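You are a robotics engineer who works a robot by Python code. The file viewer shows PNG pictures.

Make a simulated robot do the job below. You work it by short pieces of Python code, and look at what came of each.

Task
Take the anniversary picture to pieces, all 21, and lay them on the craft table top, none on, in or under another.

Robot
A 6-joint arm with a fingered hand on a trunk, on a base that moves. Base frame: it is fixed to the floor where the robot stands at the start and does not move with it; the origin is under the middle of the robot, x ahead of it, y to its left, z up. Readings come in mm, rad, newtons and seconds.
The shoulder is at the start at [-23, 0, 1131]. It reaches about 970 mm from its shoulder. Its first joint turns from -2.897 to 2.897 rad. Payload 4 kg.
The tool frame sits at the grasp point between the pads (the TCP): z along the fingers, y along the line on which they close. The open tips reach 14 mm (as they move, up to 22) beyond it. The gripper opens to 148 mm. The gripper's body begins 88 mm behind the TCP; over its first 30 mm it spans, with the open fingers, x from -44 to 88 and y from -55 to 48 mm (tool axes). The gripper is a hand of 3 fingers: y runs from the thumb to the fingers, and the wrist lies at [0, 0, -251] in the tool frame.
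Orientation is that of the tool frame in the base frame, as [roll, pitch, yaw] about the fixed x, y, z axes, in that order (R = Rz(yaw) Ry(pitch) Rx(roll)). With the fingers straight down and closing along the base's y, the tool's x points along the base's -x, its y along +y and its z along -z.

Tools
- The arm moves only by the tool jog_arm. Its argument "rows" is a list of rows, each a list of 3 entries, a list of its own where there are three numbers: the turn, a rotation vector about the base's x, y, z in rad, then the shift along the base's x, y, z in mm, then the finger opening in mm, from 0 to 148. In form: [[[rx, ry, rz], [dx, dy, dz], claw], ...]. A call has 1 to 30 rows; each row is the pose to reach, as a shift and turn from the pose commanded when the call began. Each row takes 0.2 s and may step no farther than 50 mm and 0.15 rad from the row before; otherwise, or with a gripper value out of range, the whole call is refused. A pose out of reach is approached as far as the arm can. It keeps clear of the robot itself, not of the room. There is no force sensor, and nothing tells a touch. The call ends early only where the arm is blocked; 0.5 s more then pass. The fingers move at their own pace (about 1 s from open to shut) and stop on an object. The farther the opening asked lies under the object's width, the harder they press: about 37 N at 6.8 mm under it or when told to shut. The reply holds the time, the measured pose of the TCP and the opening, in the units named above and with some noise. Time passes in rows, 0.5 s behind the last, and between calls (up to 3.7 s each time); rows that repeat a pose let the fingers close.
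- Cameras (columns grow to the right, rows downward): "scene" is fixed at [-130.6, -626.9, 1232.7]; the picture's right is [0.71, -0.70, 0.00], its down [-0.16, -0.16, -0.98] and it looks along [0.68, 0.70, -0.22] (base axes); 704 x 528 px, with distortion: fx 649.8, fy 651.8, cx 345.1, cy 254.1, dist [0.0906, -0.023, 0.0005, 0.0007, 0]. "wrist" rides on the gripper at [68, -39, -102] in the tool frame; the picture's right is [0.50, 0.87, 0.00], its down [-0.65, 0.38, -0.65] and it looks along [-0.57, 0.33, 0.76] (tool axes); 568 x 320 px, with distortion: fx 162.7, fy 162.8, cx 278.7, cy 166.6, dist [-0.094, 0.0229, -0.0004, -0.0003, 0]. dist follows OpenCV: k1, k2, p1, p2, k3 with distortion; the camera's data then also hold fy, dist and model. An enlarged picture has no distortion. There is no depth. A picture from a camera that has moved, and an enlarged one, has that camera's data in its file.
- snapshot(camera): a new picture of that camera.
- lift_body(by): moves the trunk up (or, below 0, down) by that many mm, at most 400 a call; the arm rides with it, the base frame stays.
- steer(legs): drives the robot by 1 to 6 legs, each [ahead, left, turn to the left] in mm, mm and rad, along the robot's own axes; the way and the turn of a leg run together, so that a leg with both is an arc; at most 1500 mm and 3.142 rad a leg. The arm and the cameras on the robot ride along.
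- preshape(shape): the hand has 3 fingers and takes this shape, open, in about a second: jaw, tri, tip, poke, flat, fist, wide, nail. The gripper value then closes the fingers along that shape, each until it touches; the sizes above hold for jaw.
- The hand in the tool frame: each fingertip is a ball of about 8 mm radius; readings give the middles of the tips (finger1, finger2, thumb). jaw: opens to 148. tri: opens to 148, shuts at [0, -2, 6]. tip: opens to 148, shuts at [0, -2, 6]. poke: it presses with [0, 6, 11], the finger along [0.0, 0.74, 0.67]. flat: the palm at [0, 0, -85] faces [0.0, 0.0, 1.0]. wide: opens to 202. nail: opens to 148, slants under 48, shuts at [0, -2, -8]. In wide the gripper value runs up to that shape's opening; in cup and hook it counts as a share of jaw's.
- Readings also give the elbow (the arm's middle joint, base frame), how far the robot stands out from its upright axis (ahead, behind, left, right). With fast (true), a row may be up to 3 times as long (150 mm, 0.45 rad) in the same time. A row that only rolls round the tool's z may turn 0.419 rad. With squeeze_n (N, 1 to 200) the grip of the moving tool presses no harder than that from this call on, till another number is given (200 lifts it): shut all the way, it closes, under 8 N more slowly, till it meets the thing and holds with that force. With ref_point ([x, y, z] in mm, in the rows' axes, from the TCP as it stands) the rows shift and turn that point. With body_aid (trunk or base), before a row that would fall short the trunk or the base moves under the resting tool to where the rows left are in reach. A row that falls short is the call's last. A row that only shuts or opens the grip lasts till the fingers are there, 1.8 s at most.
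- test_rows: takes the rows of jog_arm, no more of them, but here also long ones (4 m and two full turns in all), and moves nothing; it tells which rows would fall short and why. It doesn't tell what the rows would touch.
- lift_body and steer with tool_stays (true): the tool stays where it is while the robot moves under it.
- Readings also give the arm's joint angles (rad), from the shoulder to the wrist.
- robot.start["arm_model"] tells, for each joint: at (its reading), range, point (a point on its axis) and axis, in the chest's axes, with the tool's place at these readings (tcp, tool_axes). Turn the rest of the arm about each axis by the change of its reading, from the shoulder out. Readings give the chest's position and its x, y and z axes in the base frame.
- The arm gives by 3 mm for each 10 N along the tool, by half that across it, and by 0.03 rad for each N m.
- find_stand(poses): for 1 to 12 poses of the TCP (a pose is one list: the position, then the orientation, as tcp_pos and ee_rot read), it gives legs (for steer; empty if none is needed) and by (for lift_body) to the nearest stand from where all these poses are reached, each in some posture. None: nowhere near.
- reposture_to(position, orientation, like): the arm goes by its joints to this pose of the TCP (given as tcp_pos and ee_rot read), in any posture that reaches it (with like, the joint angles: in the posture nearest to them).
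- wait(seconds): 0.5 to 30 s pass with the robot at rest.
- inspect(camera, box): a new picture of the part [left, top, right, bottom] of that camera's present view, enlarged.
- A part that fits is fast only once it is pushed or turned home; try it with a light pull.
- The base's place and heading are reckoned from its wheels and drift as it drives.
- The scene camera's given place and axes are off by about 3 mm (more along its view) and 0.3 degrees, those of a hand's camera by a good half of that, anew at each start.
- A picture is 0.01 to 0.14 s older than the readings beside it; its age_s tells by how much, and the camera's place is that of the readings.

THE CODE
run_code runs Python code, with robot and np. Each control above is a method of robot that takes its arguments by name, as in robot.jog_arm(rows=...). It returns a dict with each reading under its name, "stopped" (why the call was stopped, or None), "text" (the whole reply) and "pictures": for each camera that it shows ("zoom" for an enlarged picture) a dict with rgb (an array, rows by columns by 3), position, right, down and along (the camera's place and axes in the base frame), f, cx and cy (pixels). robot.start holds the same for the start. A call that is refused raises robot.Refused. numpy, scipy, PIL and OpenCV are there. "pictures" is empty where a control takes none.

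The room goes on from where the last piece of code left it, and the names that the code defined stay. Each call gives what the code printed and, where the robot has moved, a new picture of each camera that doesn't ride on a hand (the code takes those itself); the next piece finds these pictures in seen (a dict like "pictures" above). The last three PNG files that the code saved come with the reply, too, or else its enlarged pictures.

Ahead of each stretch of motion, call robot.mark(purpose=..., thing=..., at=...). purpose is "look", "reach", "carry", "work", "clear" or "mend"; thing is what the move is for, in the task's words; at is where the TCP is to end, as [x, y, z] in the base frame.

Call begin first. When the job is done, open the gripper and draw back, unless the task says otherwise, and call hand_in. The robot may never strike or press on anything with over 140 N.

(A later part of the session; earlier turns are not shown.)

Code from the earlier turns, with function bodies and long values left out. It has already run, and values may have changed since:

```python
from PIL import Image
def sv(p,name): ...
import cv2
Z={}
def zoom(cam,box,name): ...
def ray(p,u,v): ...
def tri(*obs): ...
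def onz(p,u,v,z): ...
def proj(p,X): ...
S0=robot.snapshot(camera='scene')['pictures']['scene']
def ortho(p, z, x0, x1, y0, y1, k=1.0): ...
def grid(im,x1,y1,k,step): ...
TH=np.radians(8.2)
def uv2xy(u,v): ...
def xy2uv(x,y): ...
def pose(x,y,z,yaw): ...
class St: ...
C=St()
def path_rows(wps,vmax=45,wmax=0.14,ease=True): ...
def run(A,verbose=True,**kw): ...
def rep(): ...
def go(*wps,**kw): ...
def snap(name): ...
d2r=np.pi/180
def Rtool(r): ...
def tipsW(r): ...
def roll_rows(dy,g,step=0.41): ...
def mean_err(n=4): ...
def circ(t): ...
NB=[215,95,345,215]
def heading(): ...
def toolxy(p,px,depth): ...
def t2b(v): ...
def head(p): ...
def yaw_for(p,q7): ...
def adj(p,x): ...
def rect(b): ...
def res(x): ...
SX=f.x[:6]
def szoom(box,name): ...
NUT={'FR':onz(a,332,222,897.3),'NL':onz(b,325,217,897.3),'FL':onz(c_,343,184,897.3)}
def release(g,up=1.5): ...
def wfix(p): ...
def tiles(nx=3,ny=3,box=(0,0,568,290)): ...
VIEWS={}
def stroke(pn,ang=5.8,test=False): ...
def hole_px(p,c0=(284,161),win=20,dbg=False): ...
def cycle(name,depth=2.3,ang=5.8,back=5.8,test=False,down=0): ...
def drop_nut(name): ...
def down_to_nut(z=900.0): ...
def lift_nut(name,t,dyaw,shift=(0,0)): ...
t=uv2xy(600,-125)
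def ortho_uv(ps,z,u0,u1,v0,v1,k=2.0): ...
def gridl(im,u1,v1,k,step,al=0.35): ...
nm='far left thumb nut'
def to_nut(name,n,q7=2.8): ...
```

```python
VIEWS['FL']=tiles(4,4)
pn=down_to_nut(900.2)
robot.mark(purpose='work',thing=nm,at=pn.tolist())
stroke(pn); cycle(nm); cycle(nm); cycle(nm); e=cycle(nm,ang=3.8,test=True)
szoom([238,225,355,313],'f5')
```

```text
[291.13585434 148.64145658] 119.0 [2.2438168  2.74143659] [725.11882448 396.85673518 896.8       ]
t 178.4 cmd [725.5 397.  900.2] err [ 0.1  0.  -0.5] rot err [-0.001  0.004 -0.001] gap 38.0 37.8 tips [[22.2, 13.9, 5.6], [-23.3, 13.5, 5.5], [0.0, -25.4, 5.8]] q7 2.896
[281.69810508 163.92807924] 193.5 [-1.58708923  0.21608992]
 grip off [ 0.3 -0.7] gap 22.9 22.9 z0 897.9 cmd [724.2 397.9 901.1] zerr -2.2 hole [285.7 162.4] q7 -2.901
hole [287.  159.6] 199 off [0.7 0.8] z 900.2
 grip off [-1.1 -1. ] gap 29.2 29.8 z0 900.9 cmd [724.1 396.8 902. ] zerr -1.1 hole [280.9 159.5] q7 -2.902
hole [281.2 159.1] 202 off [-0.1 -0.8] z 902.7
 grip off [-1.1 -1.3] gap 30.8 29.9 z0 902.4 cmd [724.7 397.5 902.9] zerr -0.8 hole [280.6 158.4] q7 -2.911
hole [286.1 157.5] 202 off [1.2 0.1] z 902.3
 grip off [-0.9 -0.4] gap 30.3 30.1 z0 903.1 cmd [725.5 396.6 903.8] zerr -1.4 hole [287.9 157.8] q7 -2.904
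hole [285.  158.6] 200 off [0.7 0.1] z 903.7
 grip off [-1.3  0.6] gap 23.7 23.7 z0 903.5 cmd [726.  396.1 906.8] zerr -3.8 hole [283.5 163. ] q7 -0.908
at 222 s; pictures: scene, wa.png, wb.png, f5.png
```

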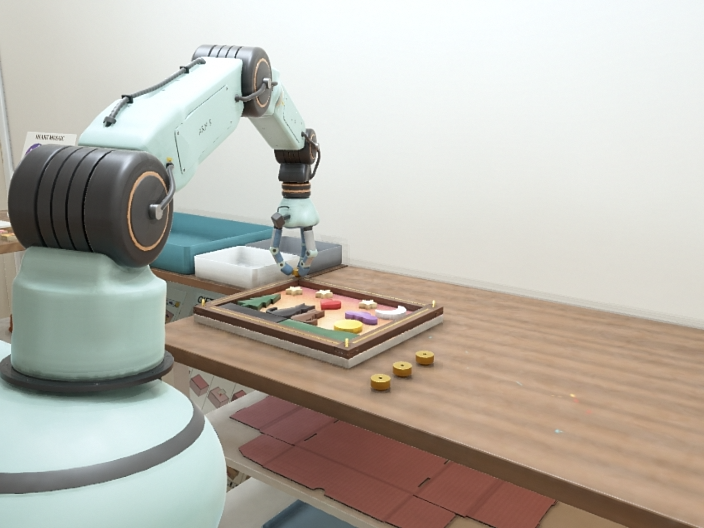

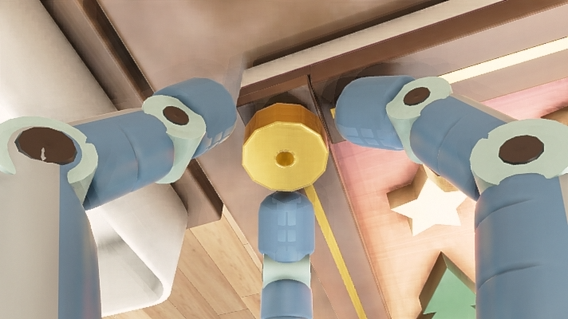

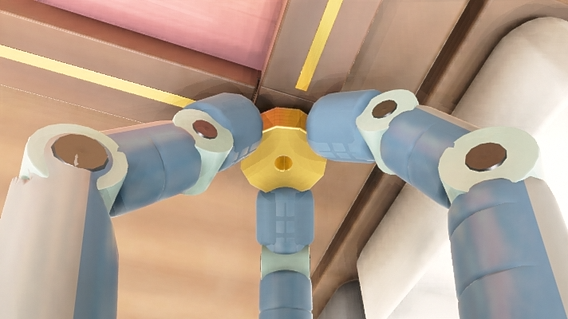

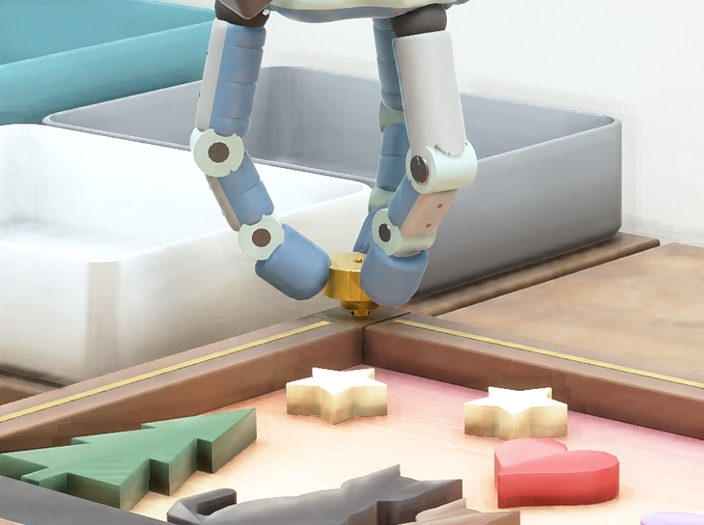

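```python
robot.mark(purpose='work',thing=nm,at=C.p.tolist())
run(roll_rows(1.98,0))
zoom('wrist',NB,'wb'); szoom([238,225,355,313],'f5')
```

```text
t 223.7 cmd [726.  396.1 906.8] err [ 1.8  0.3 -1.2] rot err [0.002 0.003 0.001] gap 0.0 23.7 tips [[13.6, 7.3, 4.8], [-18.2, 9.3, 5.2], [0.3, -17.0, 4.7]] q7 -2.887
at 224 s; pictures: scene, wb.png, f5.png
```

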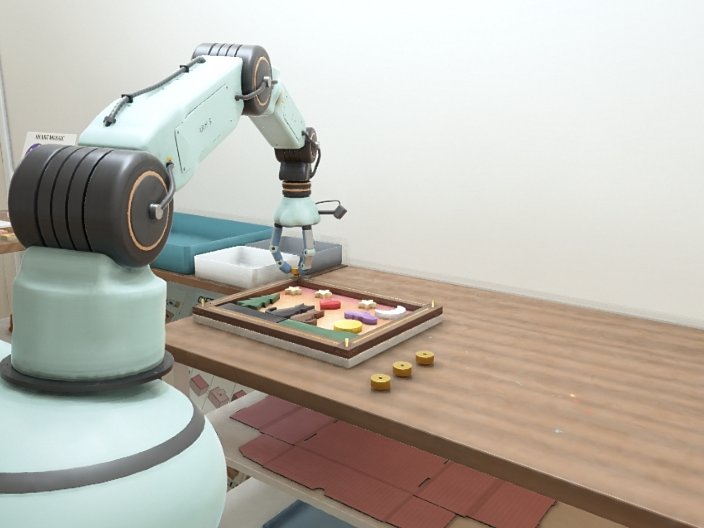

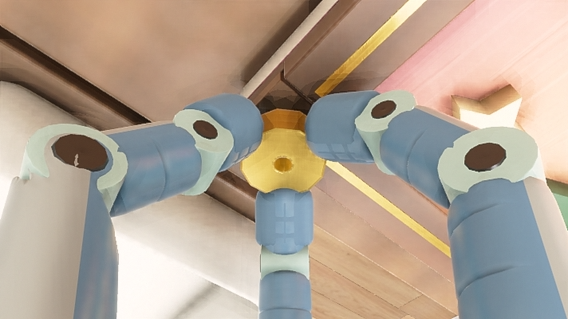

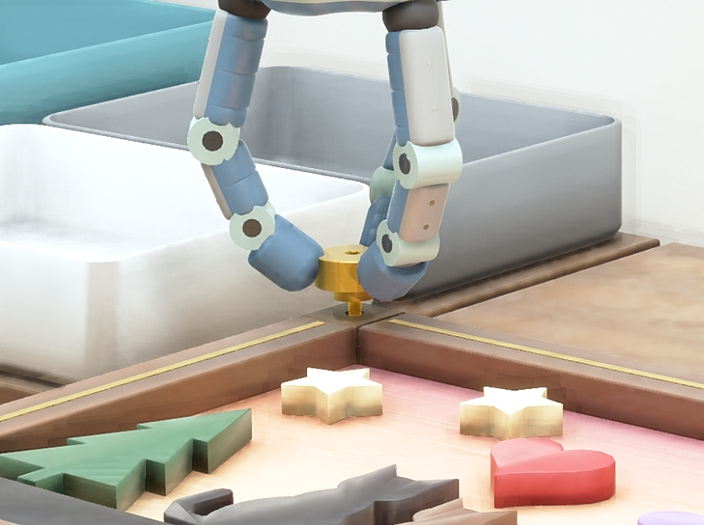

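```python
t=uv2xy(660,-125)
lift_nut(nm,t,-1.45,shift=(1.2,0))
```

```text
t 224.6 cmd [727.2 396.1 911.8] err [ 0.  -0.1 -0.9] rot err [-0.001  0.001 -0.001] gap 0.0 23.5 tips [[12.4, 7.7, 4.2], [-19.4, 9.1, 5.1], [-0.1, -18.0, 4.9]] q7 -2.885
t 228.4 cmd [671.1 -29.6 868.5] err [ 0.7 -0.8  1.3] rot err [-0.001 -0.001  0.001] gap 0.0 24.1 tips [[13.7, 8.7, 5.8], [-18.4, 10.4, 4.7], [-0.1, -16.5, 4.6]] q7 -2.187
at 228 s; pictures: scene, f5.png, wb.png
```

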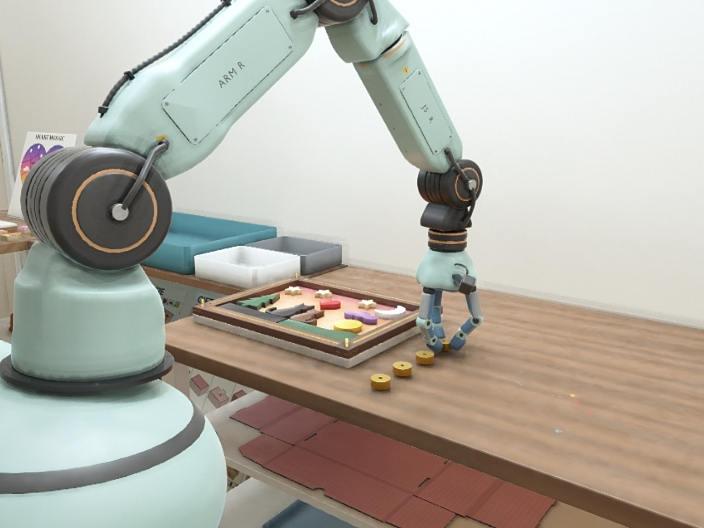

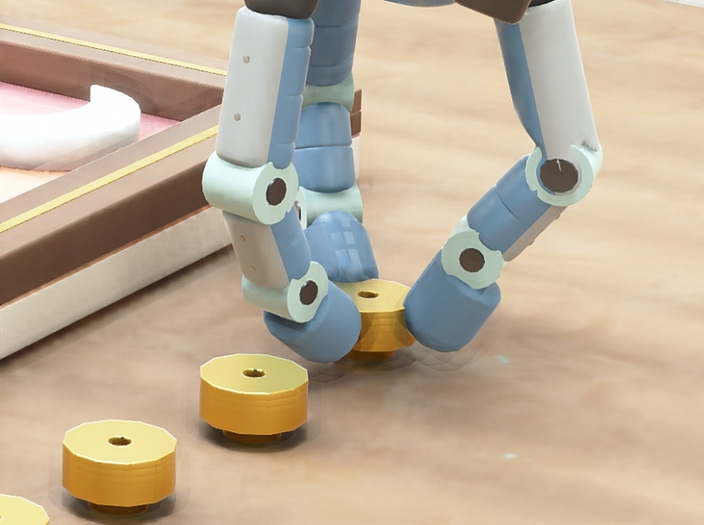

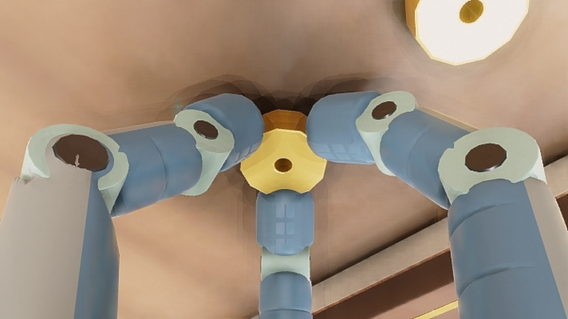

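```python
robot.mark(purpose='clear',thing=nm,at=[C.p[0],C.p[1],905])
run([[C.p[0],C.p[1],869.3,C.yaw,41]],verbose=False)
q=uv2xy(645,-34); YR=np.pi+TH
robot.mark(purpose='reach',thing='right rail',at=[q[0],q[1],882])
p=C.p.copy()
go((p[0],p[1],915,C.yaw,42),(p[0]-3,p[1]+25,965,C.yaw-0.1,44),(q[0],q[1],975,YR,48))
```

```text
t 231.0 cmd [643.3  58.3 975. ] err [ 2.  -1.   0.7] rot err [-0.002 -0.003  0.001] gap 48.0 46.0 tips [[28.1, 17.0, 5.7], [-27.0, 15.9, 5.7], [0.1, -31.8, 6.4]] q7 -1.672
at 231 s; pictures: scene
```

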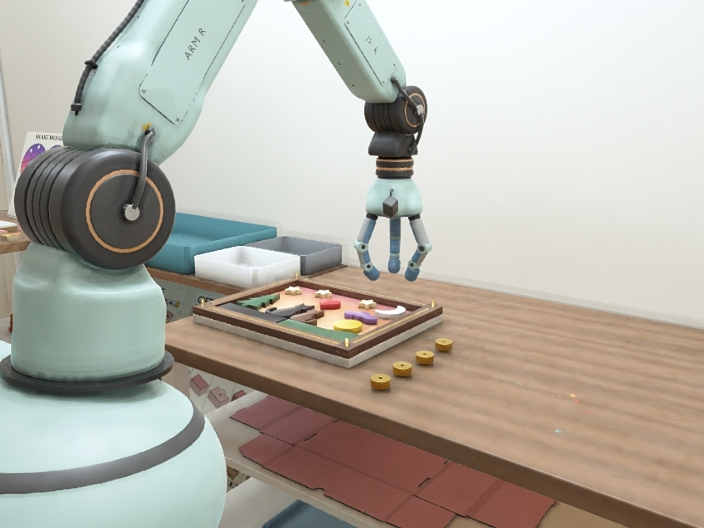

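```python
VIEWS['R']=tiles(4,4); snap('a')
Image.fromarray(gridl(ortho_uv(VIEWS['R'],882,490,810,-70,330,2.5),810,330,2.5,50)).save('b.png')
Image.fromarray(gridl(ortho_uv(szoom([180,255,460,380],'s4'),882,490,810,-70,330,2.5),810,330,2.5,50)).save('c.png')
```

```text
at 231 s; pictures: b.png, s4.png, c.png
```

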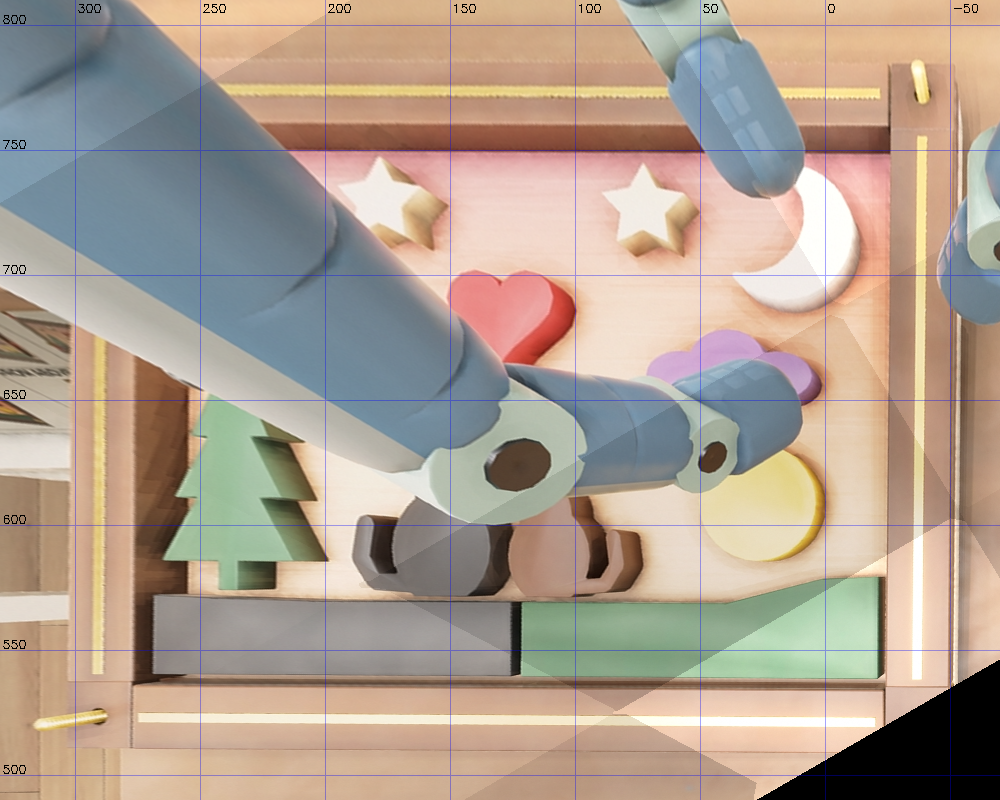

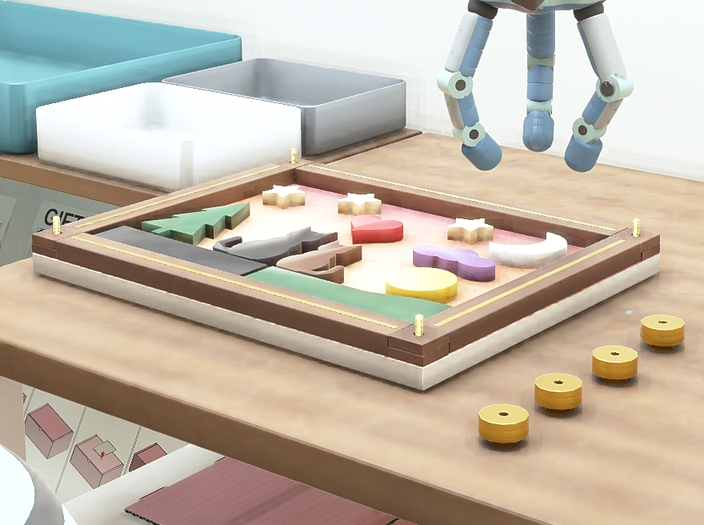

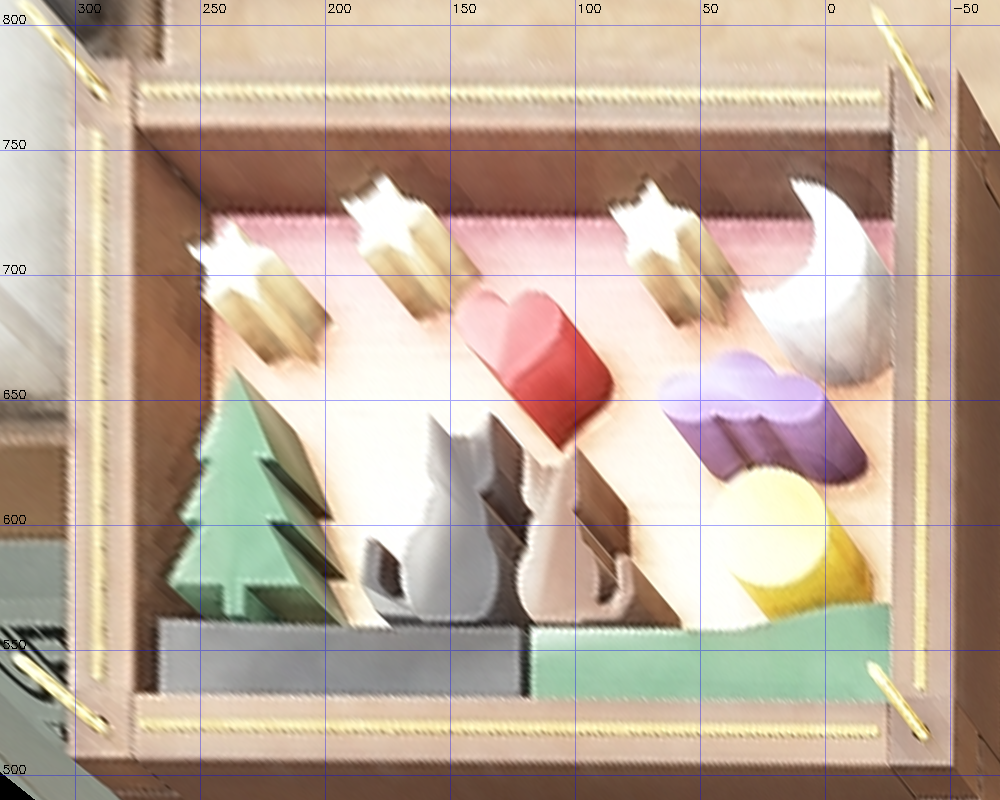

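```python
def P3(u,v,z): return np.r_[uv2xy(u,v),z]
g=P3(647,-30.6,883); YR=np.pi+TH-0.5*d2r
robot.mark(purpose='reach',thing='right rail',at=g.tolist())
go((g[0],g[1],930,YR,56),(g[0],g[1],900,YR,56),vmax=35)
def wview(name,z,rad=70,k=4,c=None,tips=True):
    T=tiles(2,2,box=(150,40,410,250)); VIEWS[name]=T
    cu,cv=xy2uv(*C.p[:2]) if c is None else c
    u1,v1=round(cu+rad),round(cv+rad)
    im=gridl(ortho_uv(T,z,u1-2*rad,u1,v1-2*rad,v1,k),u1,v1,k,20,0.2)
    if tips:
        for tp in tipsW(C.last):
            a,b=xy2uv(*tp[:2]); cv2.circle(im,(int((v1-b)*k),int((u1-a)*k)),int(8*k),(255,0,0),1)
    Image.fromarray(im).save(name+'.png')
wview('a',881.7); zoom('wrist',[180,60,380,220],'wa')
```

```text
t 232.2 cmd [644.7  62.  900. ] err [ 0.5  0.  -0.6] rot err [-0.001 -0.003  0.001] gap 56.0 54.2 tips [[31.4, 18.4, 6.5], [-30.9, 18.4, 5.9], [0.4, -36.1, 6.5]] q7 -1.656
at 232 s; pictures: scene, a.png, wa.png
```

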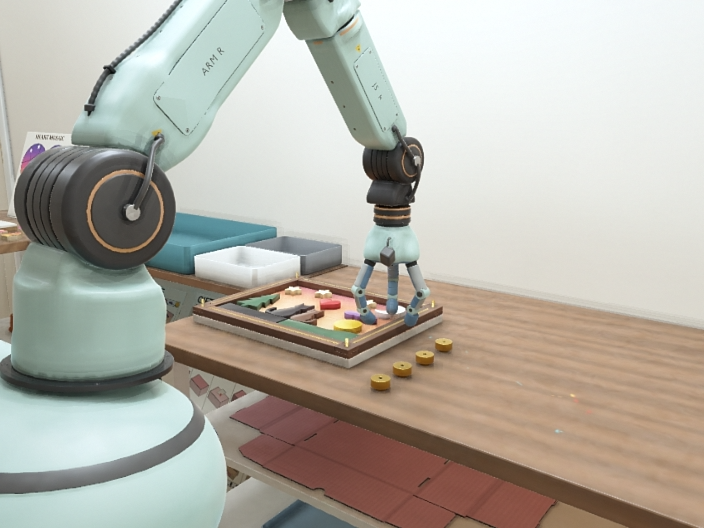

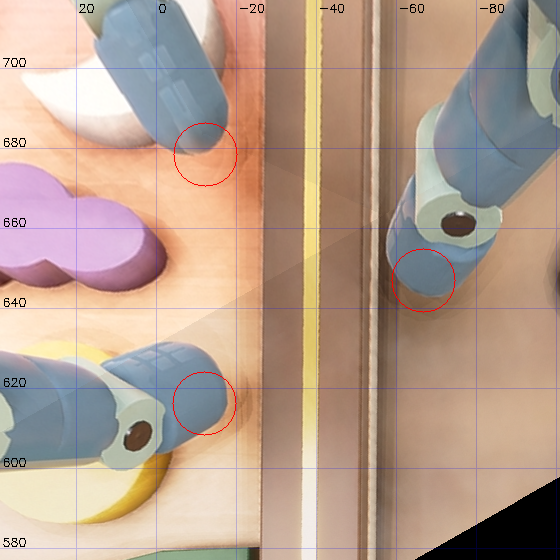

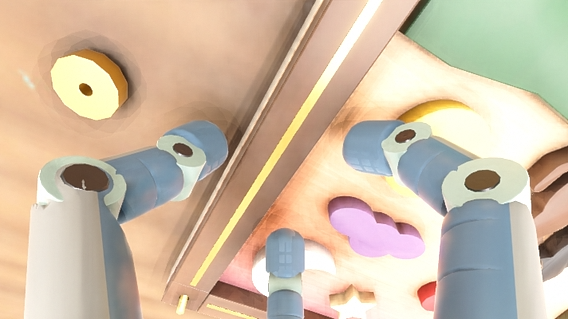

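```python
g=P3(647,-32,883.5)
run([[g[0],g[1],892,YR,56],[g[0],g[1],886,YR,56],[*g,YR,56]])
run([[*g,YR,0]],squeeze_n=18)
zoom('wrist',[180,60,380,220],'wa')
robot.mark(purpose='carry',thing='right rail',at=P3(600,-480,868.5).tolist())
run([[g[0],g[1],g[2]+k,YR,0] for k in (2,5,8)])
zoom('wrist',[180,60,380,220],'wb'); szoom([320,270,460,375],'f5')
```

```text
t 233.2 cmd [644.9  60.6 883.5] err [ 0.7 -0.6 -1.2] rot err [-0.001 -0.003  0.001] gap 56.0 54.2 tips [[31.4, 18.4, 6.5], [-30.9, 18.4, 5.9], [0.4, -36.1, 6.5]] q7 -1.66
t 234.5 cmd [644.9  60.6 883.5] err [ 0.6 -0.6 -1.2] rot err [ 0.002 -0.003  0.001] gap 0.0 29.9 tips [[12.2, 11.8, 3.4], [-11.9, 12.2, 3.0], [-0.4, -24.9, 5.1]] q7 -1.66
t 235.4 cmd [644.9  60.6 891.5] err [ 1.5 -0.4  0.7] rot err [ 0.002 -0.001  0.001] gap 0.0 28.0 tips [[6.6, 11.0, 0.1], [-6.1, 11.8, 1.0], [-0.4, -24.9, 5.1]] q7 -1.658
at 235 s; pictures: scene, wa.png, wb.png, f5.png
```

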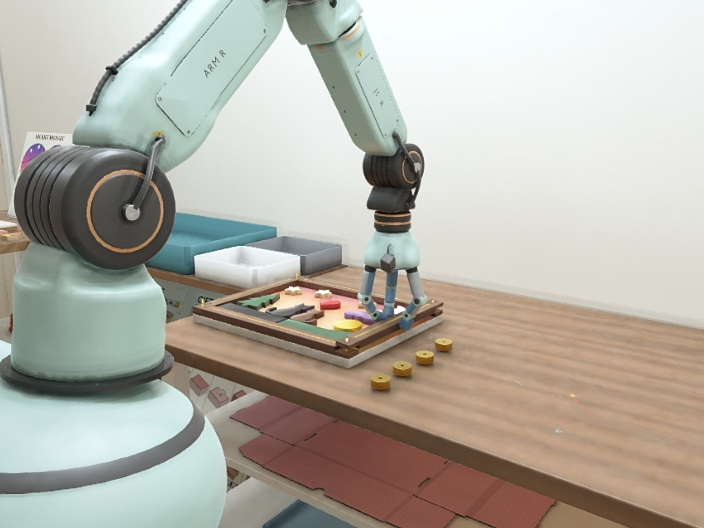

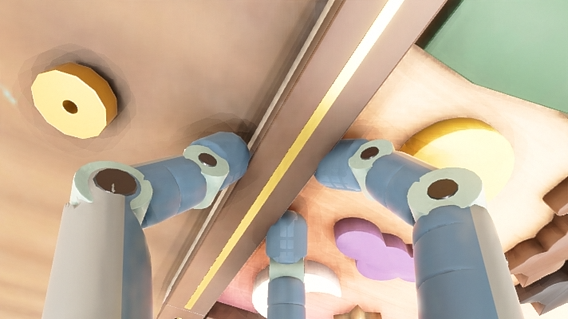

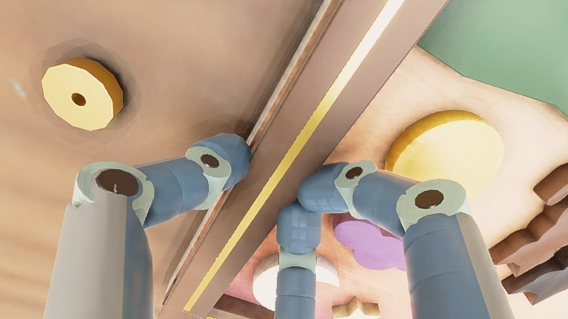

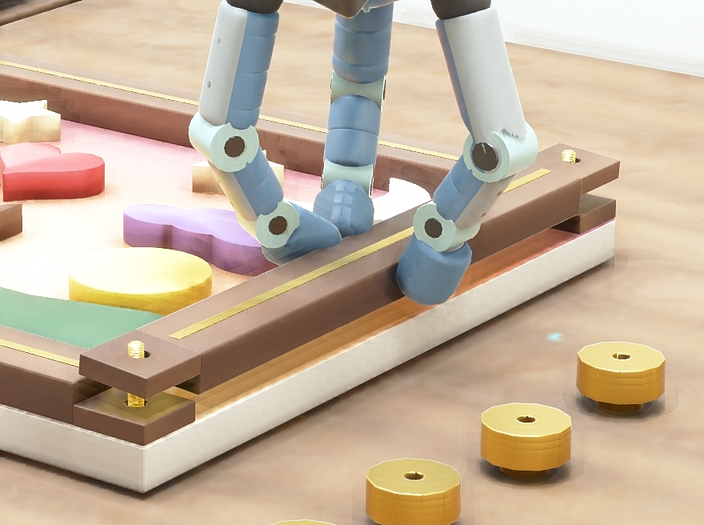

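```python
zoom('wrist',[235,130,335,190],'wa'); szoom([365,290,425,335],'f5'); szoom([328,325,372,358],'f6')
```

```text
at 235 s; pictures: wa.png, f5.png, f6.png
```

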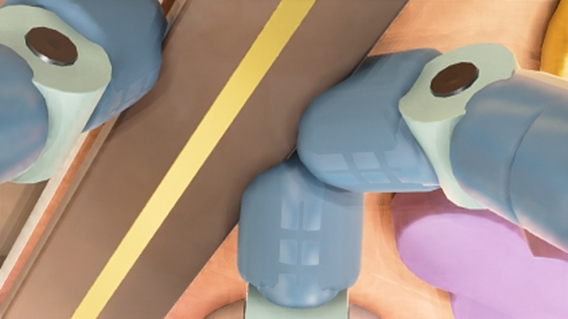

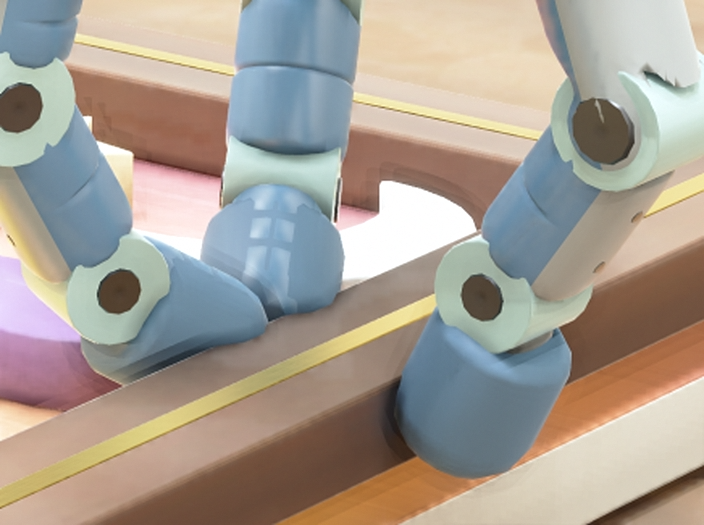

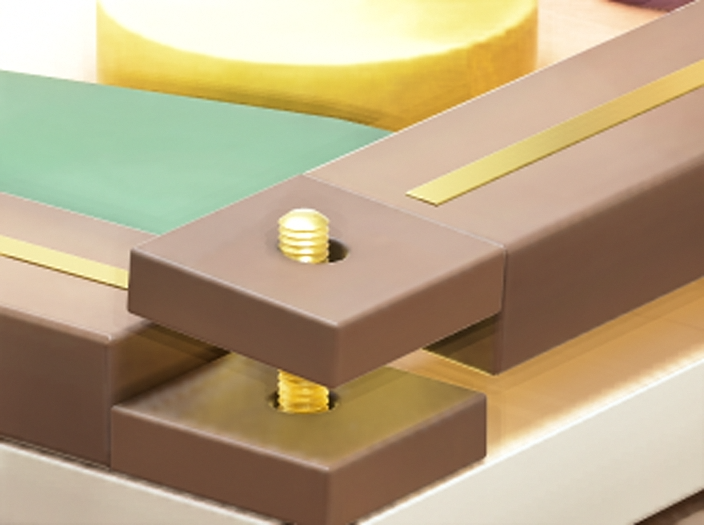

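```python
robot.mark(purpose='mend',thing='right rail',at=g.tolist())
run([[g[0],g[1],888,YR,0],[g[0],g[1],884.5,YR,0],[g[0],g[1],883.5,YR,0]],verbose=False)
run([[g[0],g[1],883.5,YR,46]])
run([[g[0],g[1],883.0,YR,46],[g[0],g[1],883.0,YR,31]],squeeze_n=18)
zoom('wrist',[180,60,380,220],'wa'); szoom([365,290,425,335],'f5')
```

```text
t 237.7 cmd [644.9  60.6 883.5] err [ 0.8 -0.2  0.3] rot err [ 0.002 -0.003  0.001] gap 46.0 46.8 tips [[27.0, 15.6, 5.9], [-27.5, 16.5, 6.2], [-0.2, -30.4, 6.2]] q7 -1.658
t 239.0 cmd [644.9  60.6 883. ] err [ 1.5 -0.7 -0.5] rot err [-0.001 -0.003  0.001] gap 31.0 34.1 tips [[6.7, 11.3, 0.0], [-7.6, 10.8, 0.4], [0.6, -25.1, 5.1]] q7 -1.66
at 239 s; pictures: scene, wa.png, f5.png
```

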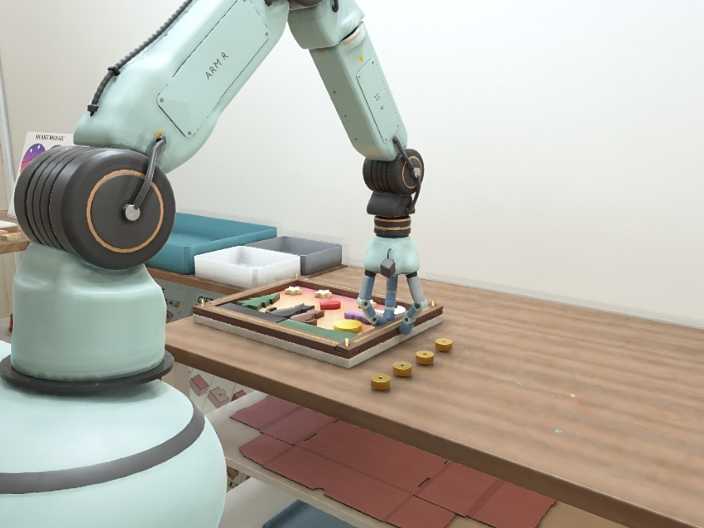

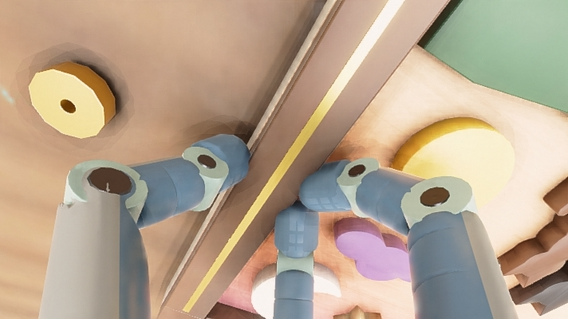

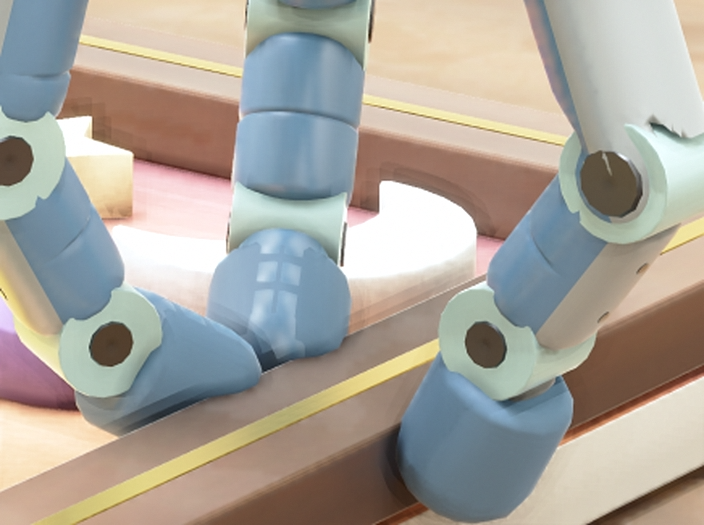

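```python
run([[g[0],g[1],882.5,YR,44]],verbose=False)
run([[g[0],g[1],882.5,YR,0]],squeeze_n=5)
zoom('wrist',[180,60,380,220],'wa'); szoom([365,290,425,335],'f5')
```

```text
t 241.2 cmd [644.9  60.6 882.5] err [-0.   0.5  1. ] rot err [-0.001 -0.001  0.001] gap 0.0 33.4 tips [[22.5, 13.2, 5.8], [-19.1, 12.3, 4.6], [-0.2, -28.2, 6.5]] q7 -1.658
at 241 s; pictures: scene, wa.png, f5.png
```

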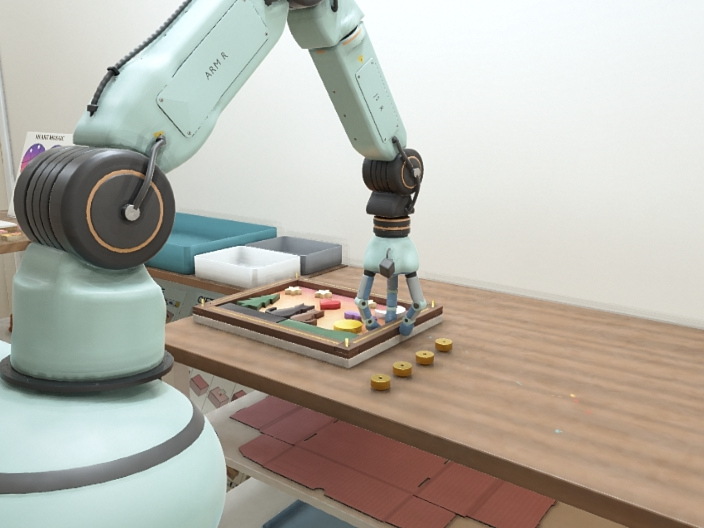

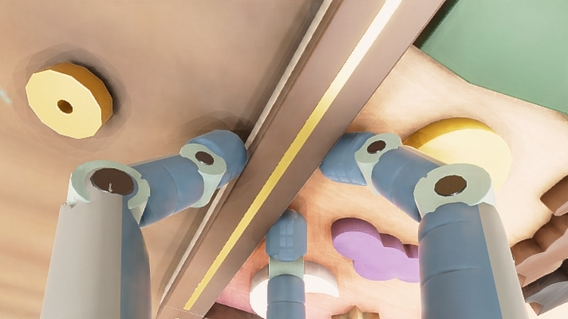

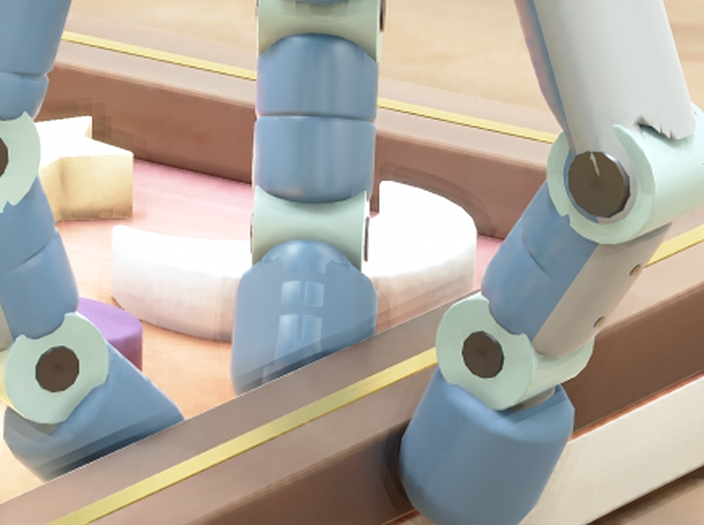

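```python
robot.mark(purpose='carry',thing='right rail',at=P3(600,-480,868).tolist())
run([[g[0],g[1],882.5+k,YR,0] for k in (2,5,9,14,20,27)])
zoom('wrist',[180,60,380,220],'wb'); szoom([320,260,460,365],'f5')
```

```text
t 242.9 cmd [644.9  60.6 909.5] err [ 0.1 -0.2 -0.2] rot err [ 0.002 -0.001  0.001] gap 0.0 30.9 tips [[15.8, 12.3, 5.0], [-14.9, 11.4, 4.3], [-0.2, -26.8, 5.4]] q7 -1.658
at 243 s; pictures: scene, wb.png, f5.png
```

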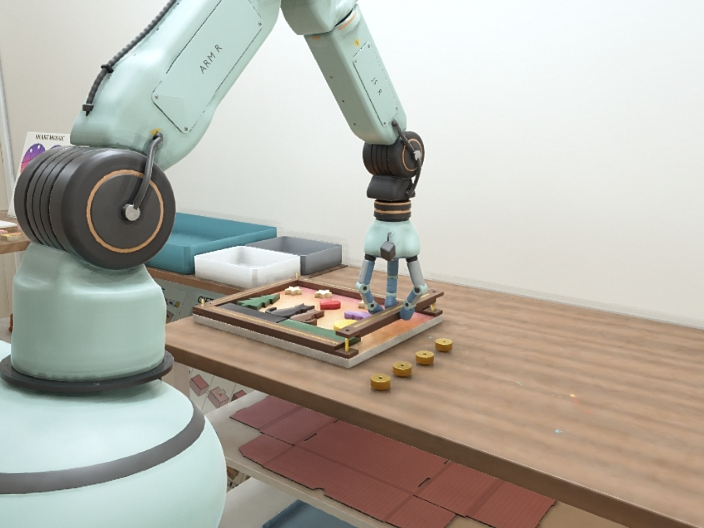

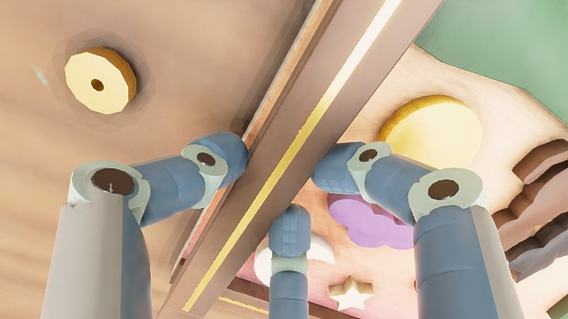

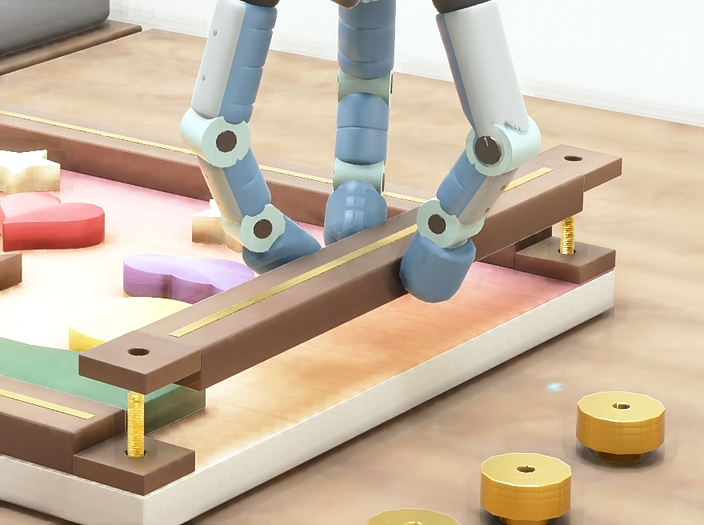

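```python
def carry_to(t,yaw,zc=935,zlow=(6,2.5,0.3),vmax=42):
    p=C.p.copy(); y=C.yaw; d=np.r_[t[:2]-p[:2],0]; L=np.linalg.norm(d); d/=L; a=min(30,L/3)
    w=[]
    if p[2]<zc-22: w.append((p[0],p[1],zc-18,y,C.g))
    w+=[(p[0]+d[0]*a,p[1]+d[1]*a,zc,y+0.08*(yaw-y),C.g),(t[0]-d[0]*a*0.5,t[1]-d[1]*a*0.5,zc-5,y+0.95*(yaw-y),C.g),(t[0],t[1],t[2]+30,yaw,C.g),(t[0],t[1],t[2]+zlow[0],yaw,C.g)]
    A=path_rows(w,vmax=vmax)
    A=np.vstack([A]+[[t[0],t[1],t[2]+k,yaw,C.g] for k in zlow[1:]])
    run(A)
def sview(name='f5',half=70):
    c=proj(S0,C.p)[0]; c[0]=np.clip(c[0],half,704-half); c[1]=np.clip(c[1],half*.75,528-half*.75)
    return szoom([c[0]-half,c[1]-half*.75,c[0]+half,c[1]+half*.75],name)
carry_to(P3(600,-475,867.7),np.pi+TH)
snap('a'); sview(half=110)
```

```text
t 246.3 cmd [ 661.6 -384.6  868. ] err [ 0.1 -1.2 -1.1] rot err [0.003 0.002 0.002] gap 0.0 31.6 tips [[16.3, 11.1, 3.6], [-13.0, 11.1, 5.0], [-0.2, -26.8, 5.4]] q7 -2.464
at 246 s; pictures: scene, a.png, f5.png
```

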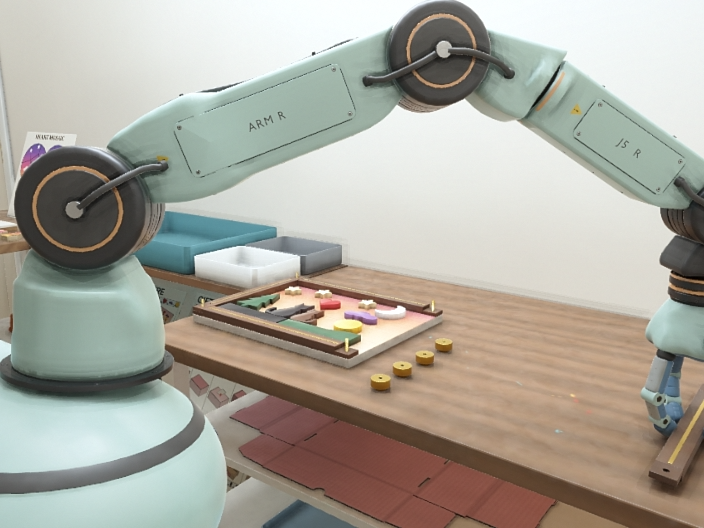

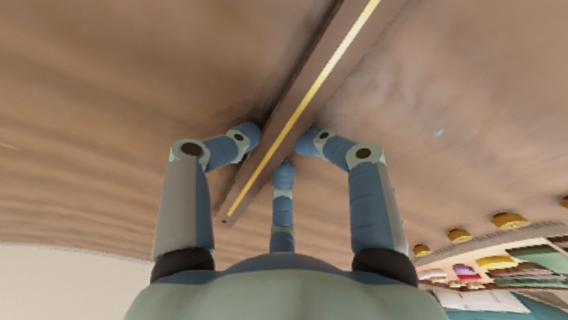

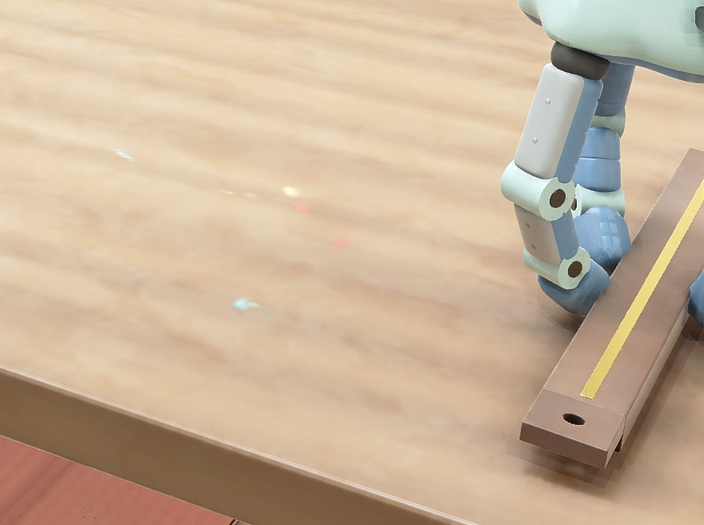

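```python
def let_go(name,gap,dz=-0.7):
    robot.mark(purpose='clear',thing=name,at=[C.p[0],C.p[1],905])
    p=C.p
    run([[p[0],p[1],p[2]+dz,C.yaw,C.g],[p[0],p[1],p[2]+dz,C.yaw,gap]])
def travel(name,g,yaw,gap,zh=905,zc=950,fast=False):
    robot.mark(purpose='reach',thing=name,at=[float(x) for x in g])
    p=C.p.copy(); y=C.yaw; d=np.r_[g[:2]-p[:2],0]; L=np.linalg.norm(d); d/=L; a=min(30,L/3)
    w=[(p[0],p[1],p[2]+32,y,C.g),(p[0]+d[0]*a,p[1]+d[1]*a,zc,y+0.08*(yaw-y),C.g),(g[0]-d[0]*a*.5,g[1]-d[1]*a*.5,zc,y+0.95*(yaw-y),gap),(g[0],g[1],zh,yaw,gap)]
    A=path_rows(w,vmax=46,wmax=0.3 if fast else 0.14)
    run(A,fast=bool(np.abs(np.diff(np.r_[y,A[:,3]])).max()>0.148))
let_go('right rail',52)
g=P3(654,284,883)
travel('left rail',g,YR,52,zh=912)
```

```text
t 247.6 cmd [ 661.6 -384.6  867.3] err [-0.3  0.4 -0.5] rot err [0.003 0.002 0.002] gap 52.0 51.1 tips [[28.9, 16.8, 6.4], [-28.0, 17.9, 6.4], [-0.3, -34.2, 6.4]] q7 -2.463
t 252.1 cmd [606.8 374.4 912. ] err [ 1.2  0.7 -1.7] rot err [ 0.004 -0.002  0.002] gap 52.0 51.4 tips [[28.9, 16.8, 6.4], [-29.0, 16.9, 6.1], [-0.3, -34.2, 6.4]] q7 -0.995
at 252 s; pictures: scene
```

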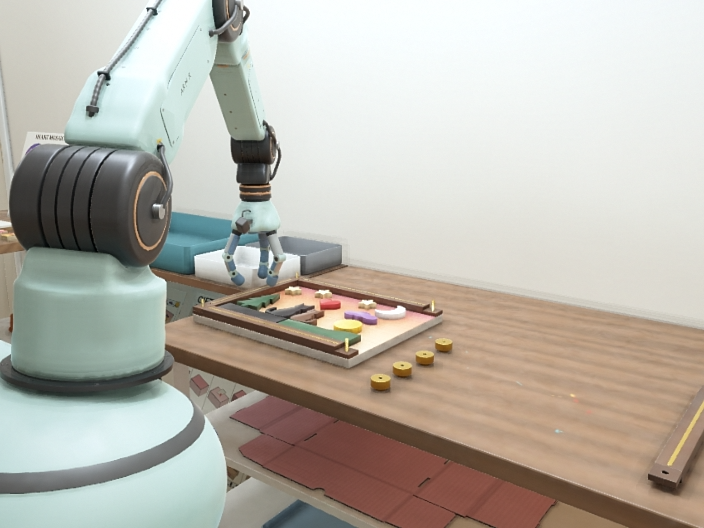

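```python
wview('a',881.7); wview('b',877.5); zoom('wrist',[180,60,380,220],'wa')
```

```text
at 252 s; pictures: a.png, b.png, wa.png
```

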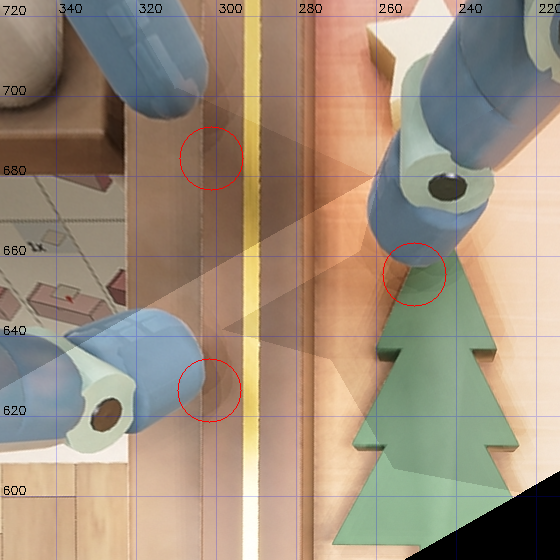

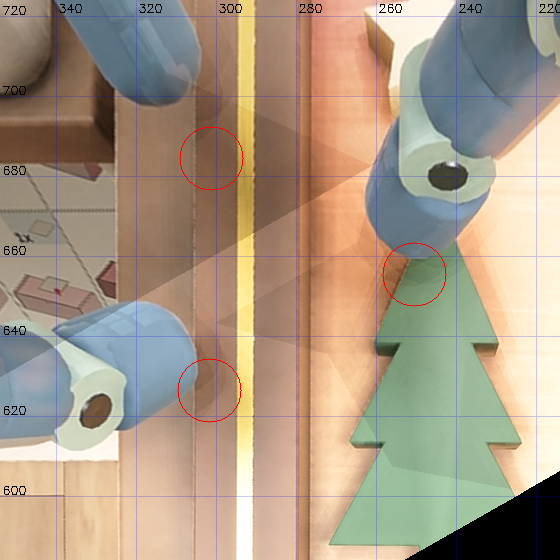

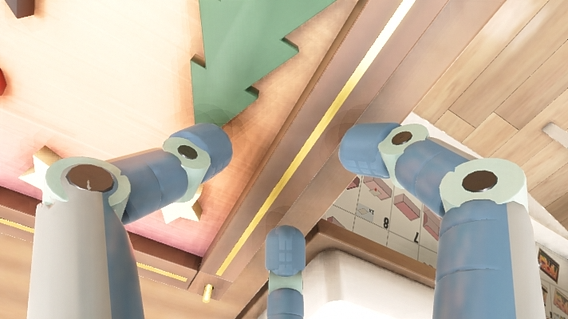

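```python
g=P3(657,298.6,883.3); YL=np.pi+TH-0.2*d2r
robot.mark(purpose='reach',thing='left rail',at=g.tolist())
a_=P3(656,295,906)
run([[*a_,YL,51],[g[0],g[1],898,YL,51],[g[0],g[1],890,YL,51],[g[0],g[1],885,YL,51],[*g,YL,51]])
zoom('wrist',[180,60,380,220],'wa')
assert C.last['tcp_pos'][2]-C.p[2]<1.5
run([[*g,YL,0]],squeeze_n=5)
robot.mark(purpose='carry',thing='left rail',at=P3(610,-415,868).tolist())
run([[g[0],g[1],g[2]+k,YL,0] for k in (1,3,6,10,15,21,28)])
zoom('wrist',[180,60,380,220],'wb'); sview(half=75)
```

```text
t 253.4 cmd [607.7 389.3 883.3] err [-0.9  0.5 -0.3] rot err [ 0.002 -0.001 -0.003] gap 51.0 51.4 tips [[28.9, 16.8, 6.4], [-29.0, 16.9, 6.1], [-0.3, -34.2, 6.4]] q7 -0.974
t 254.7 cmd [607.7 389.3 883.3] err [-1.   0.7 -0.1] rot err [ 0.002 -0.001 -0.003] gap 0.0 34.2 tips [[19.3, 12.2, 7.0], [-22.5, 13.8, 6.4], [-0.1, -26.7, 5.8]] q7 -0.974
t 256.5 cmd [607.7 389.3 911.3] err [ 0.8 -0.1 -0.5] rot err [ 0.002 -0.001 -0.003] gap 0.0 33.6 tips [[16.6, 10.9, 6.0], [-18.3, 11.4, 4.9], [-0.1, -26.7, 5.8]] q7 -0.977
at 257 s; pictures: scene, wa.png, wb.png, f5.png
```

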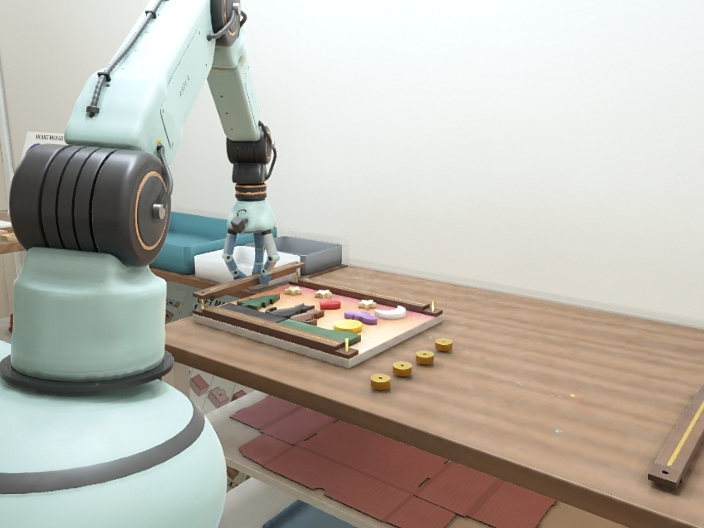

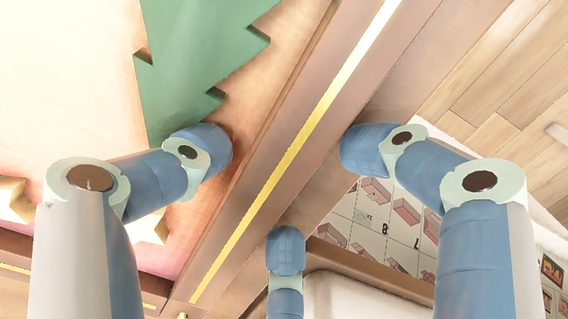

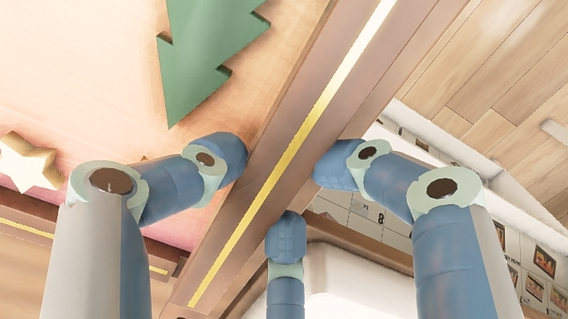

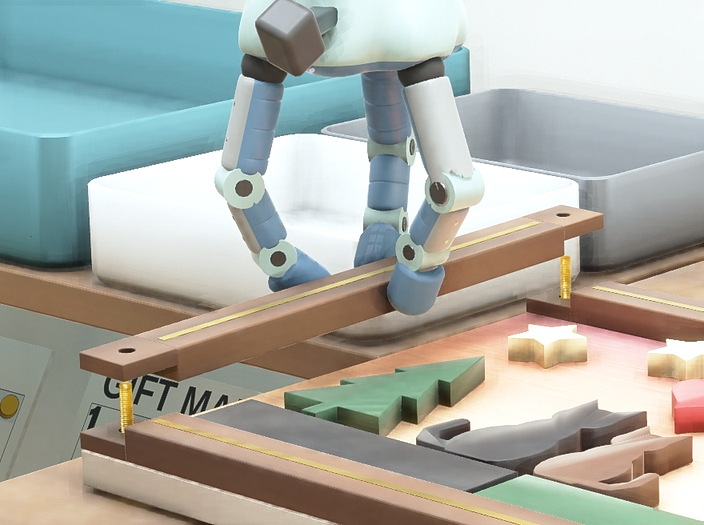

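```python
carry_to(P3(610,-412,867.8),np.pi+TH,zc=945)
snap('a'); sview(half=110)
Image.fromarray(gridl(ortho_uv(VIEWS['NL']+VIEWS['FL']+VIEWS['R'],852.3,380,1050,-250,400,1.2),1050,400,1.2,50)).save('b.png')
```

```text
t 261.3 cmd [ 662.5 -320.8  868.1] err [ 1.4 -1.4  0.2] rot err [ 0.001 -0.003  0.001] gap 0.0 33.3 tips [[16.7, 9.7, 5.7], [-19.3, 12.1, 4.6], [-0.1, -26.7, 5.8]] q7 -2.391
at 261 s; pictures: scene, a.png, f5.png, b.png
```

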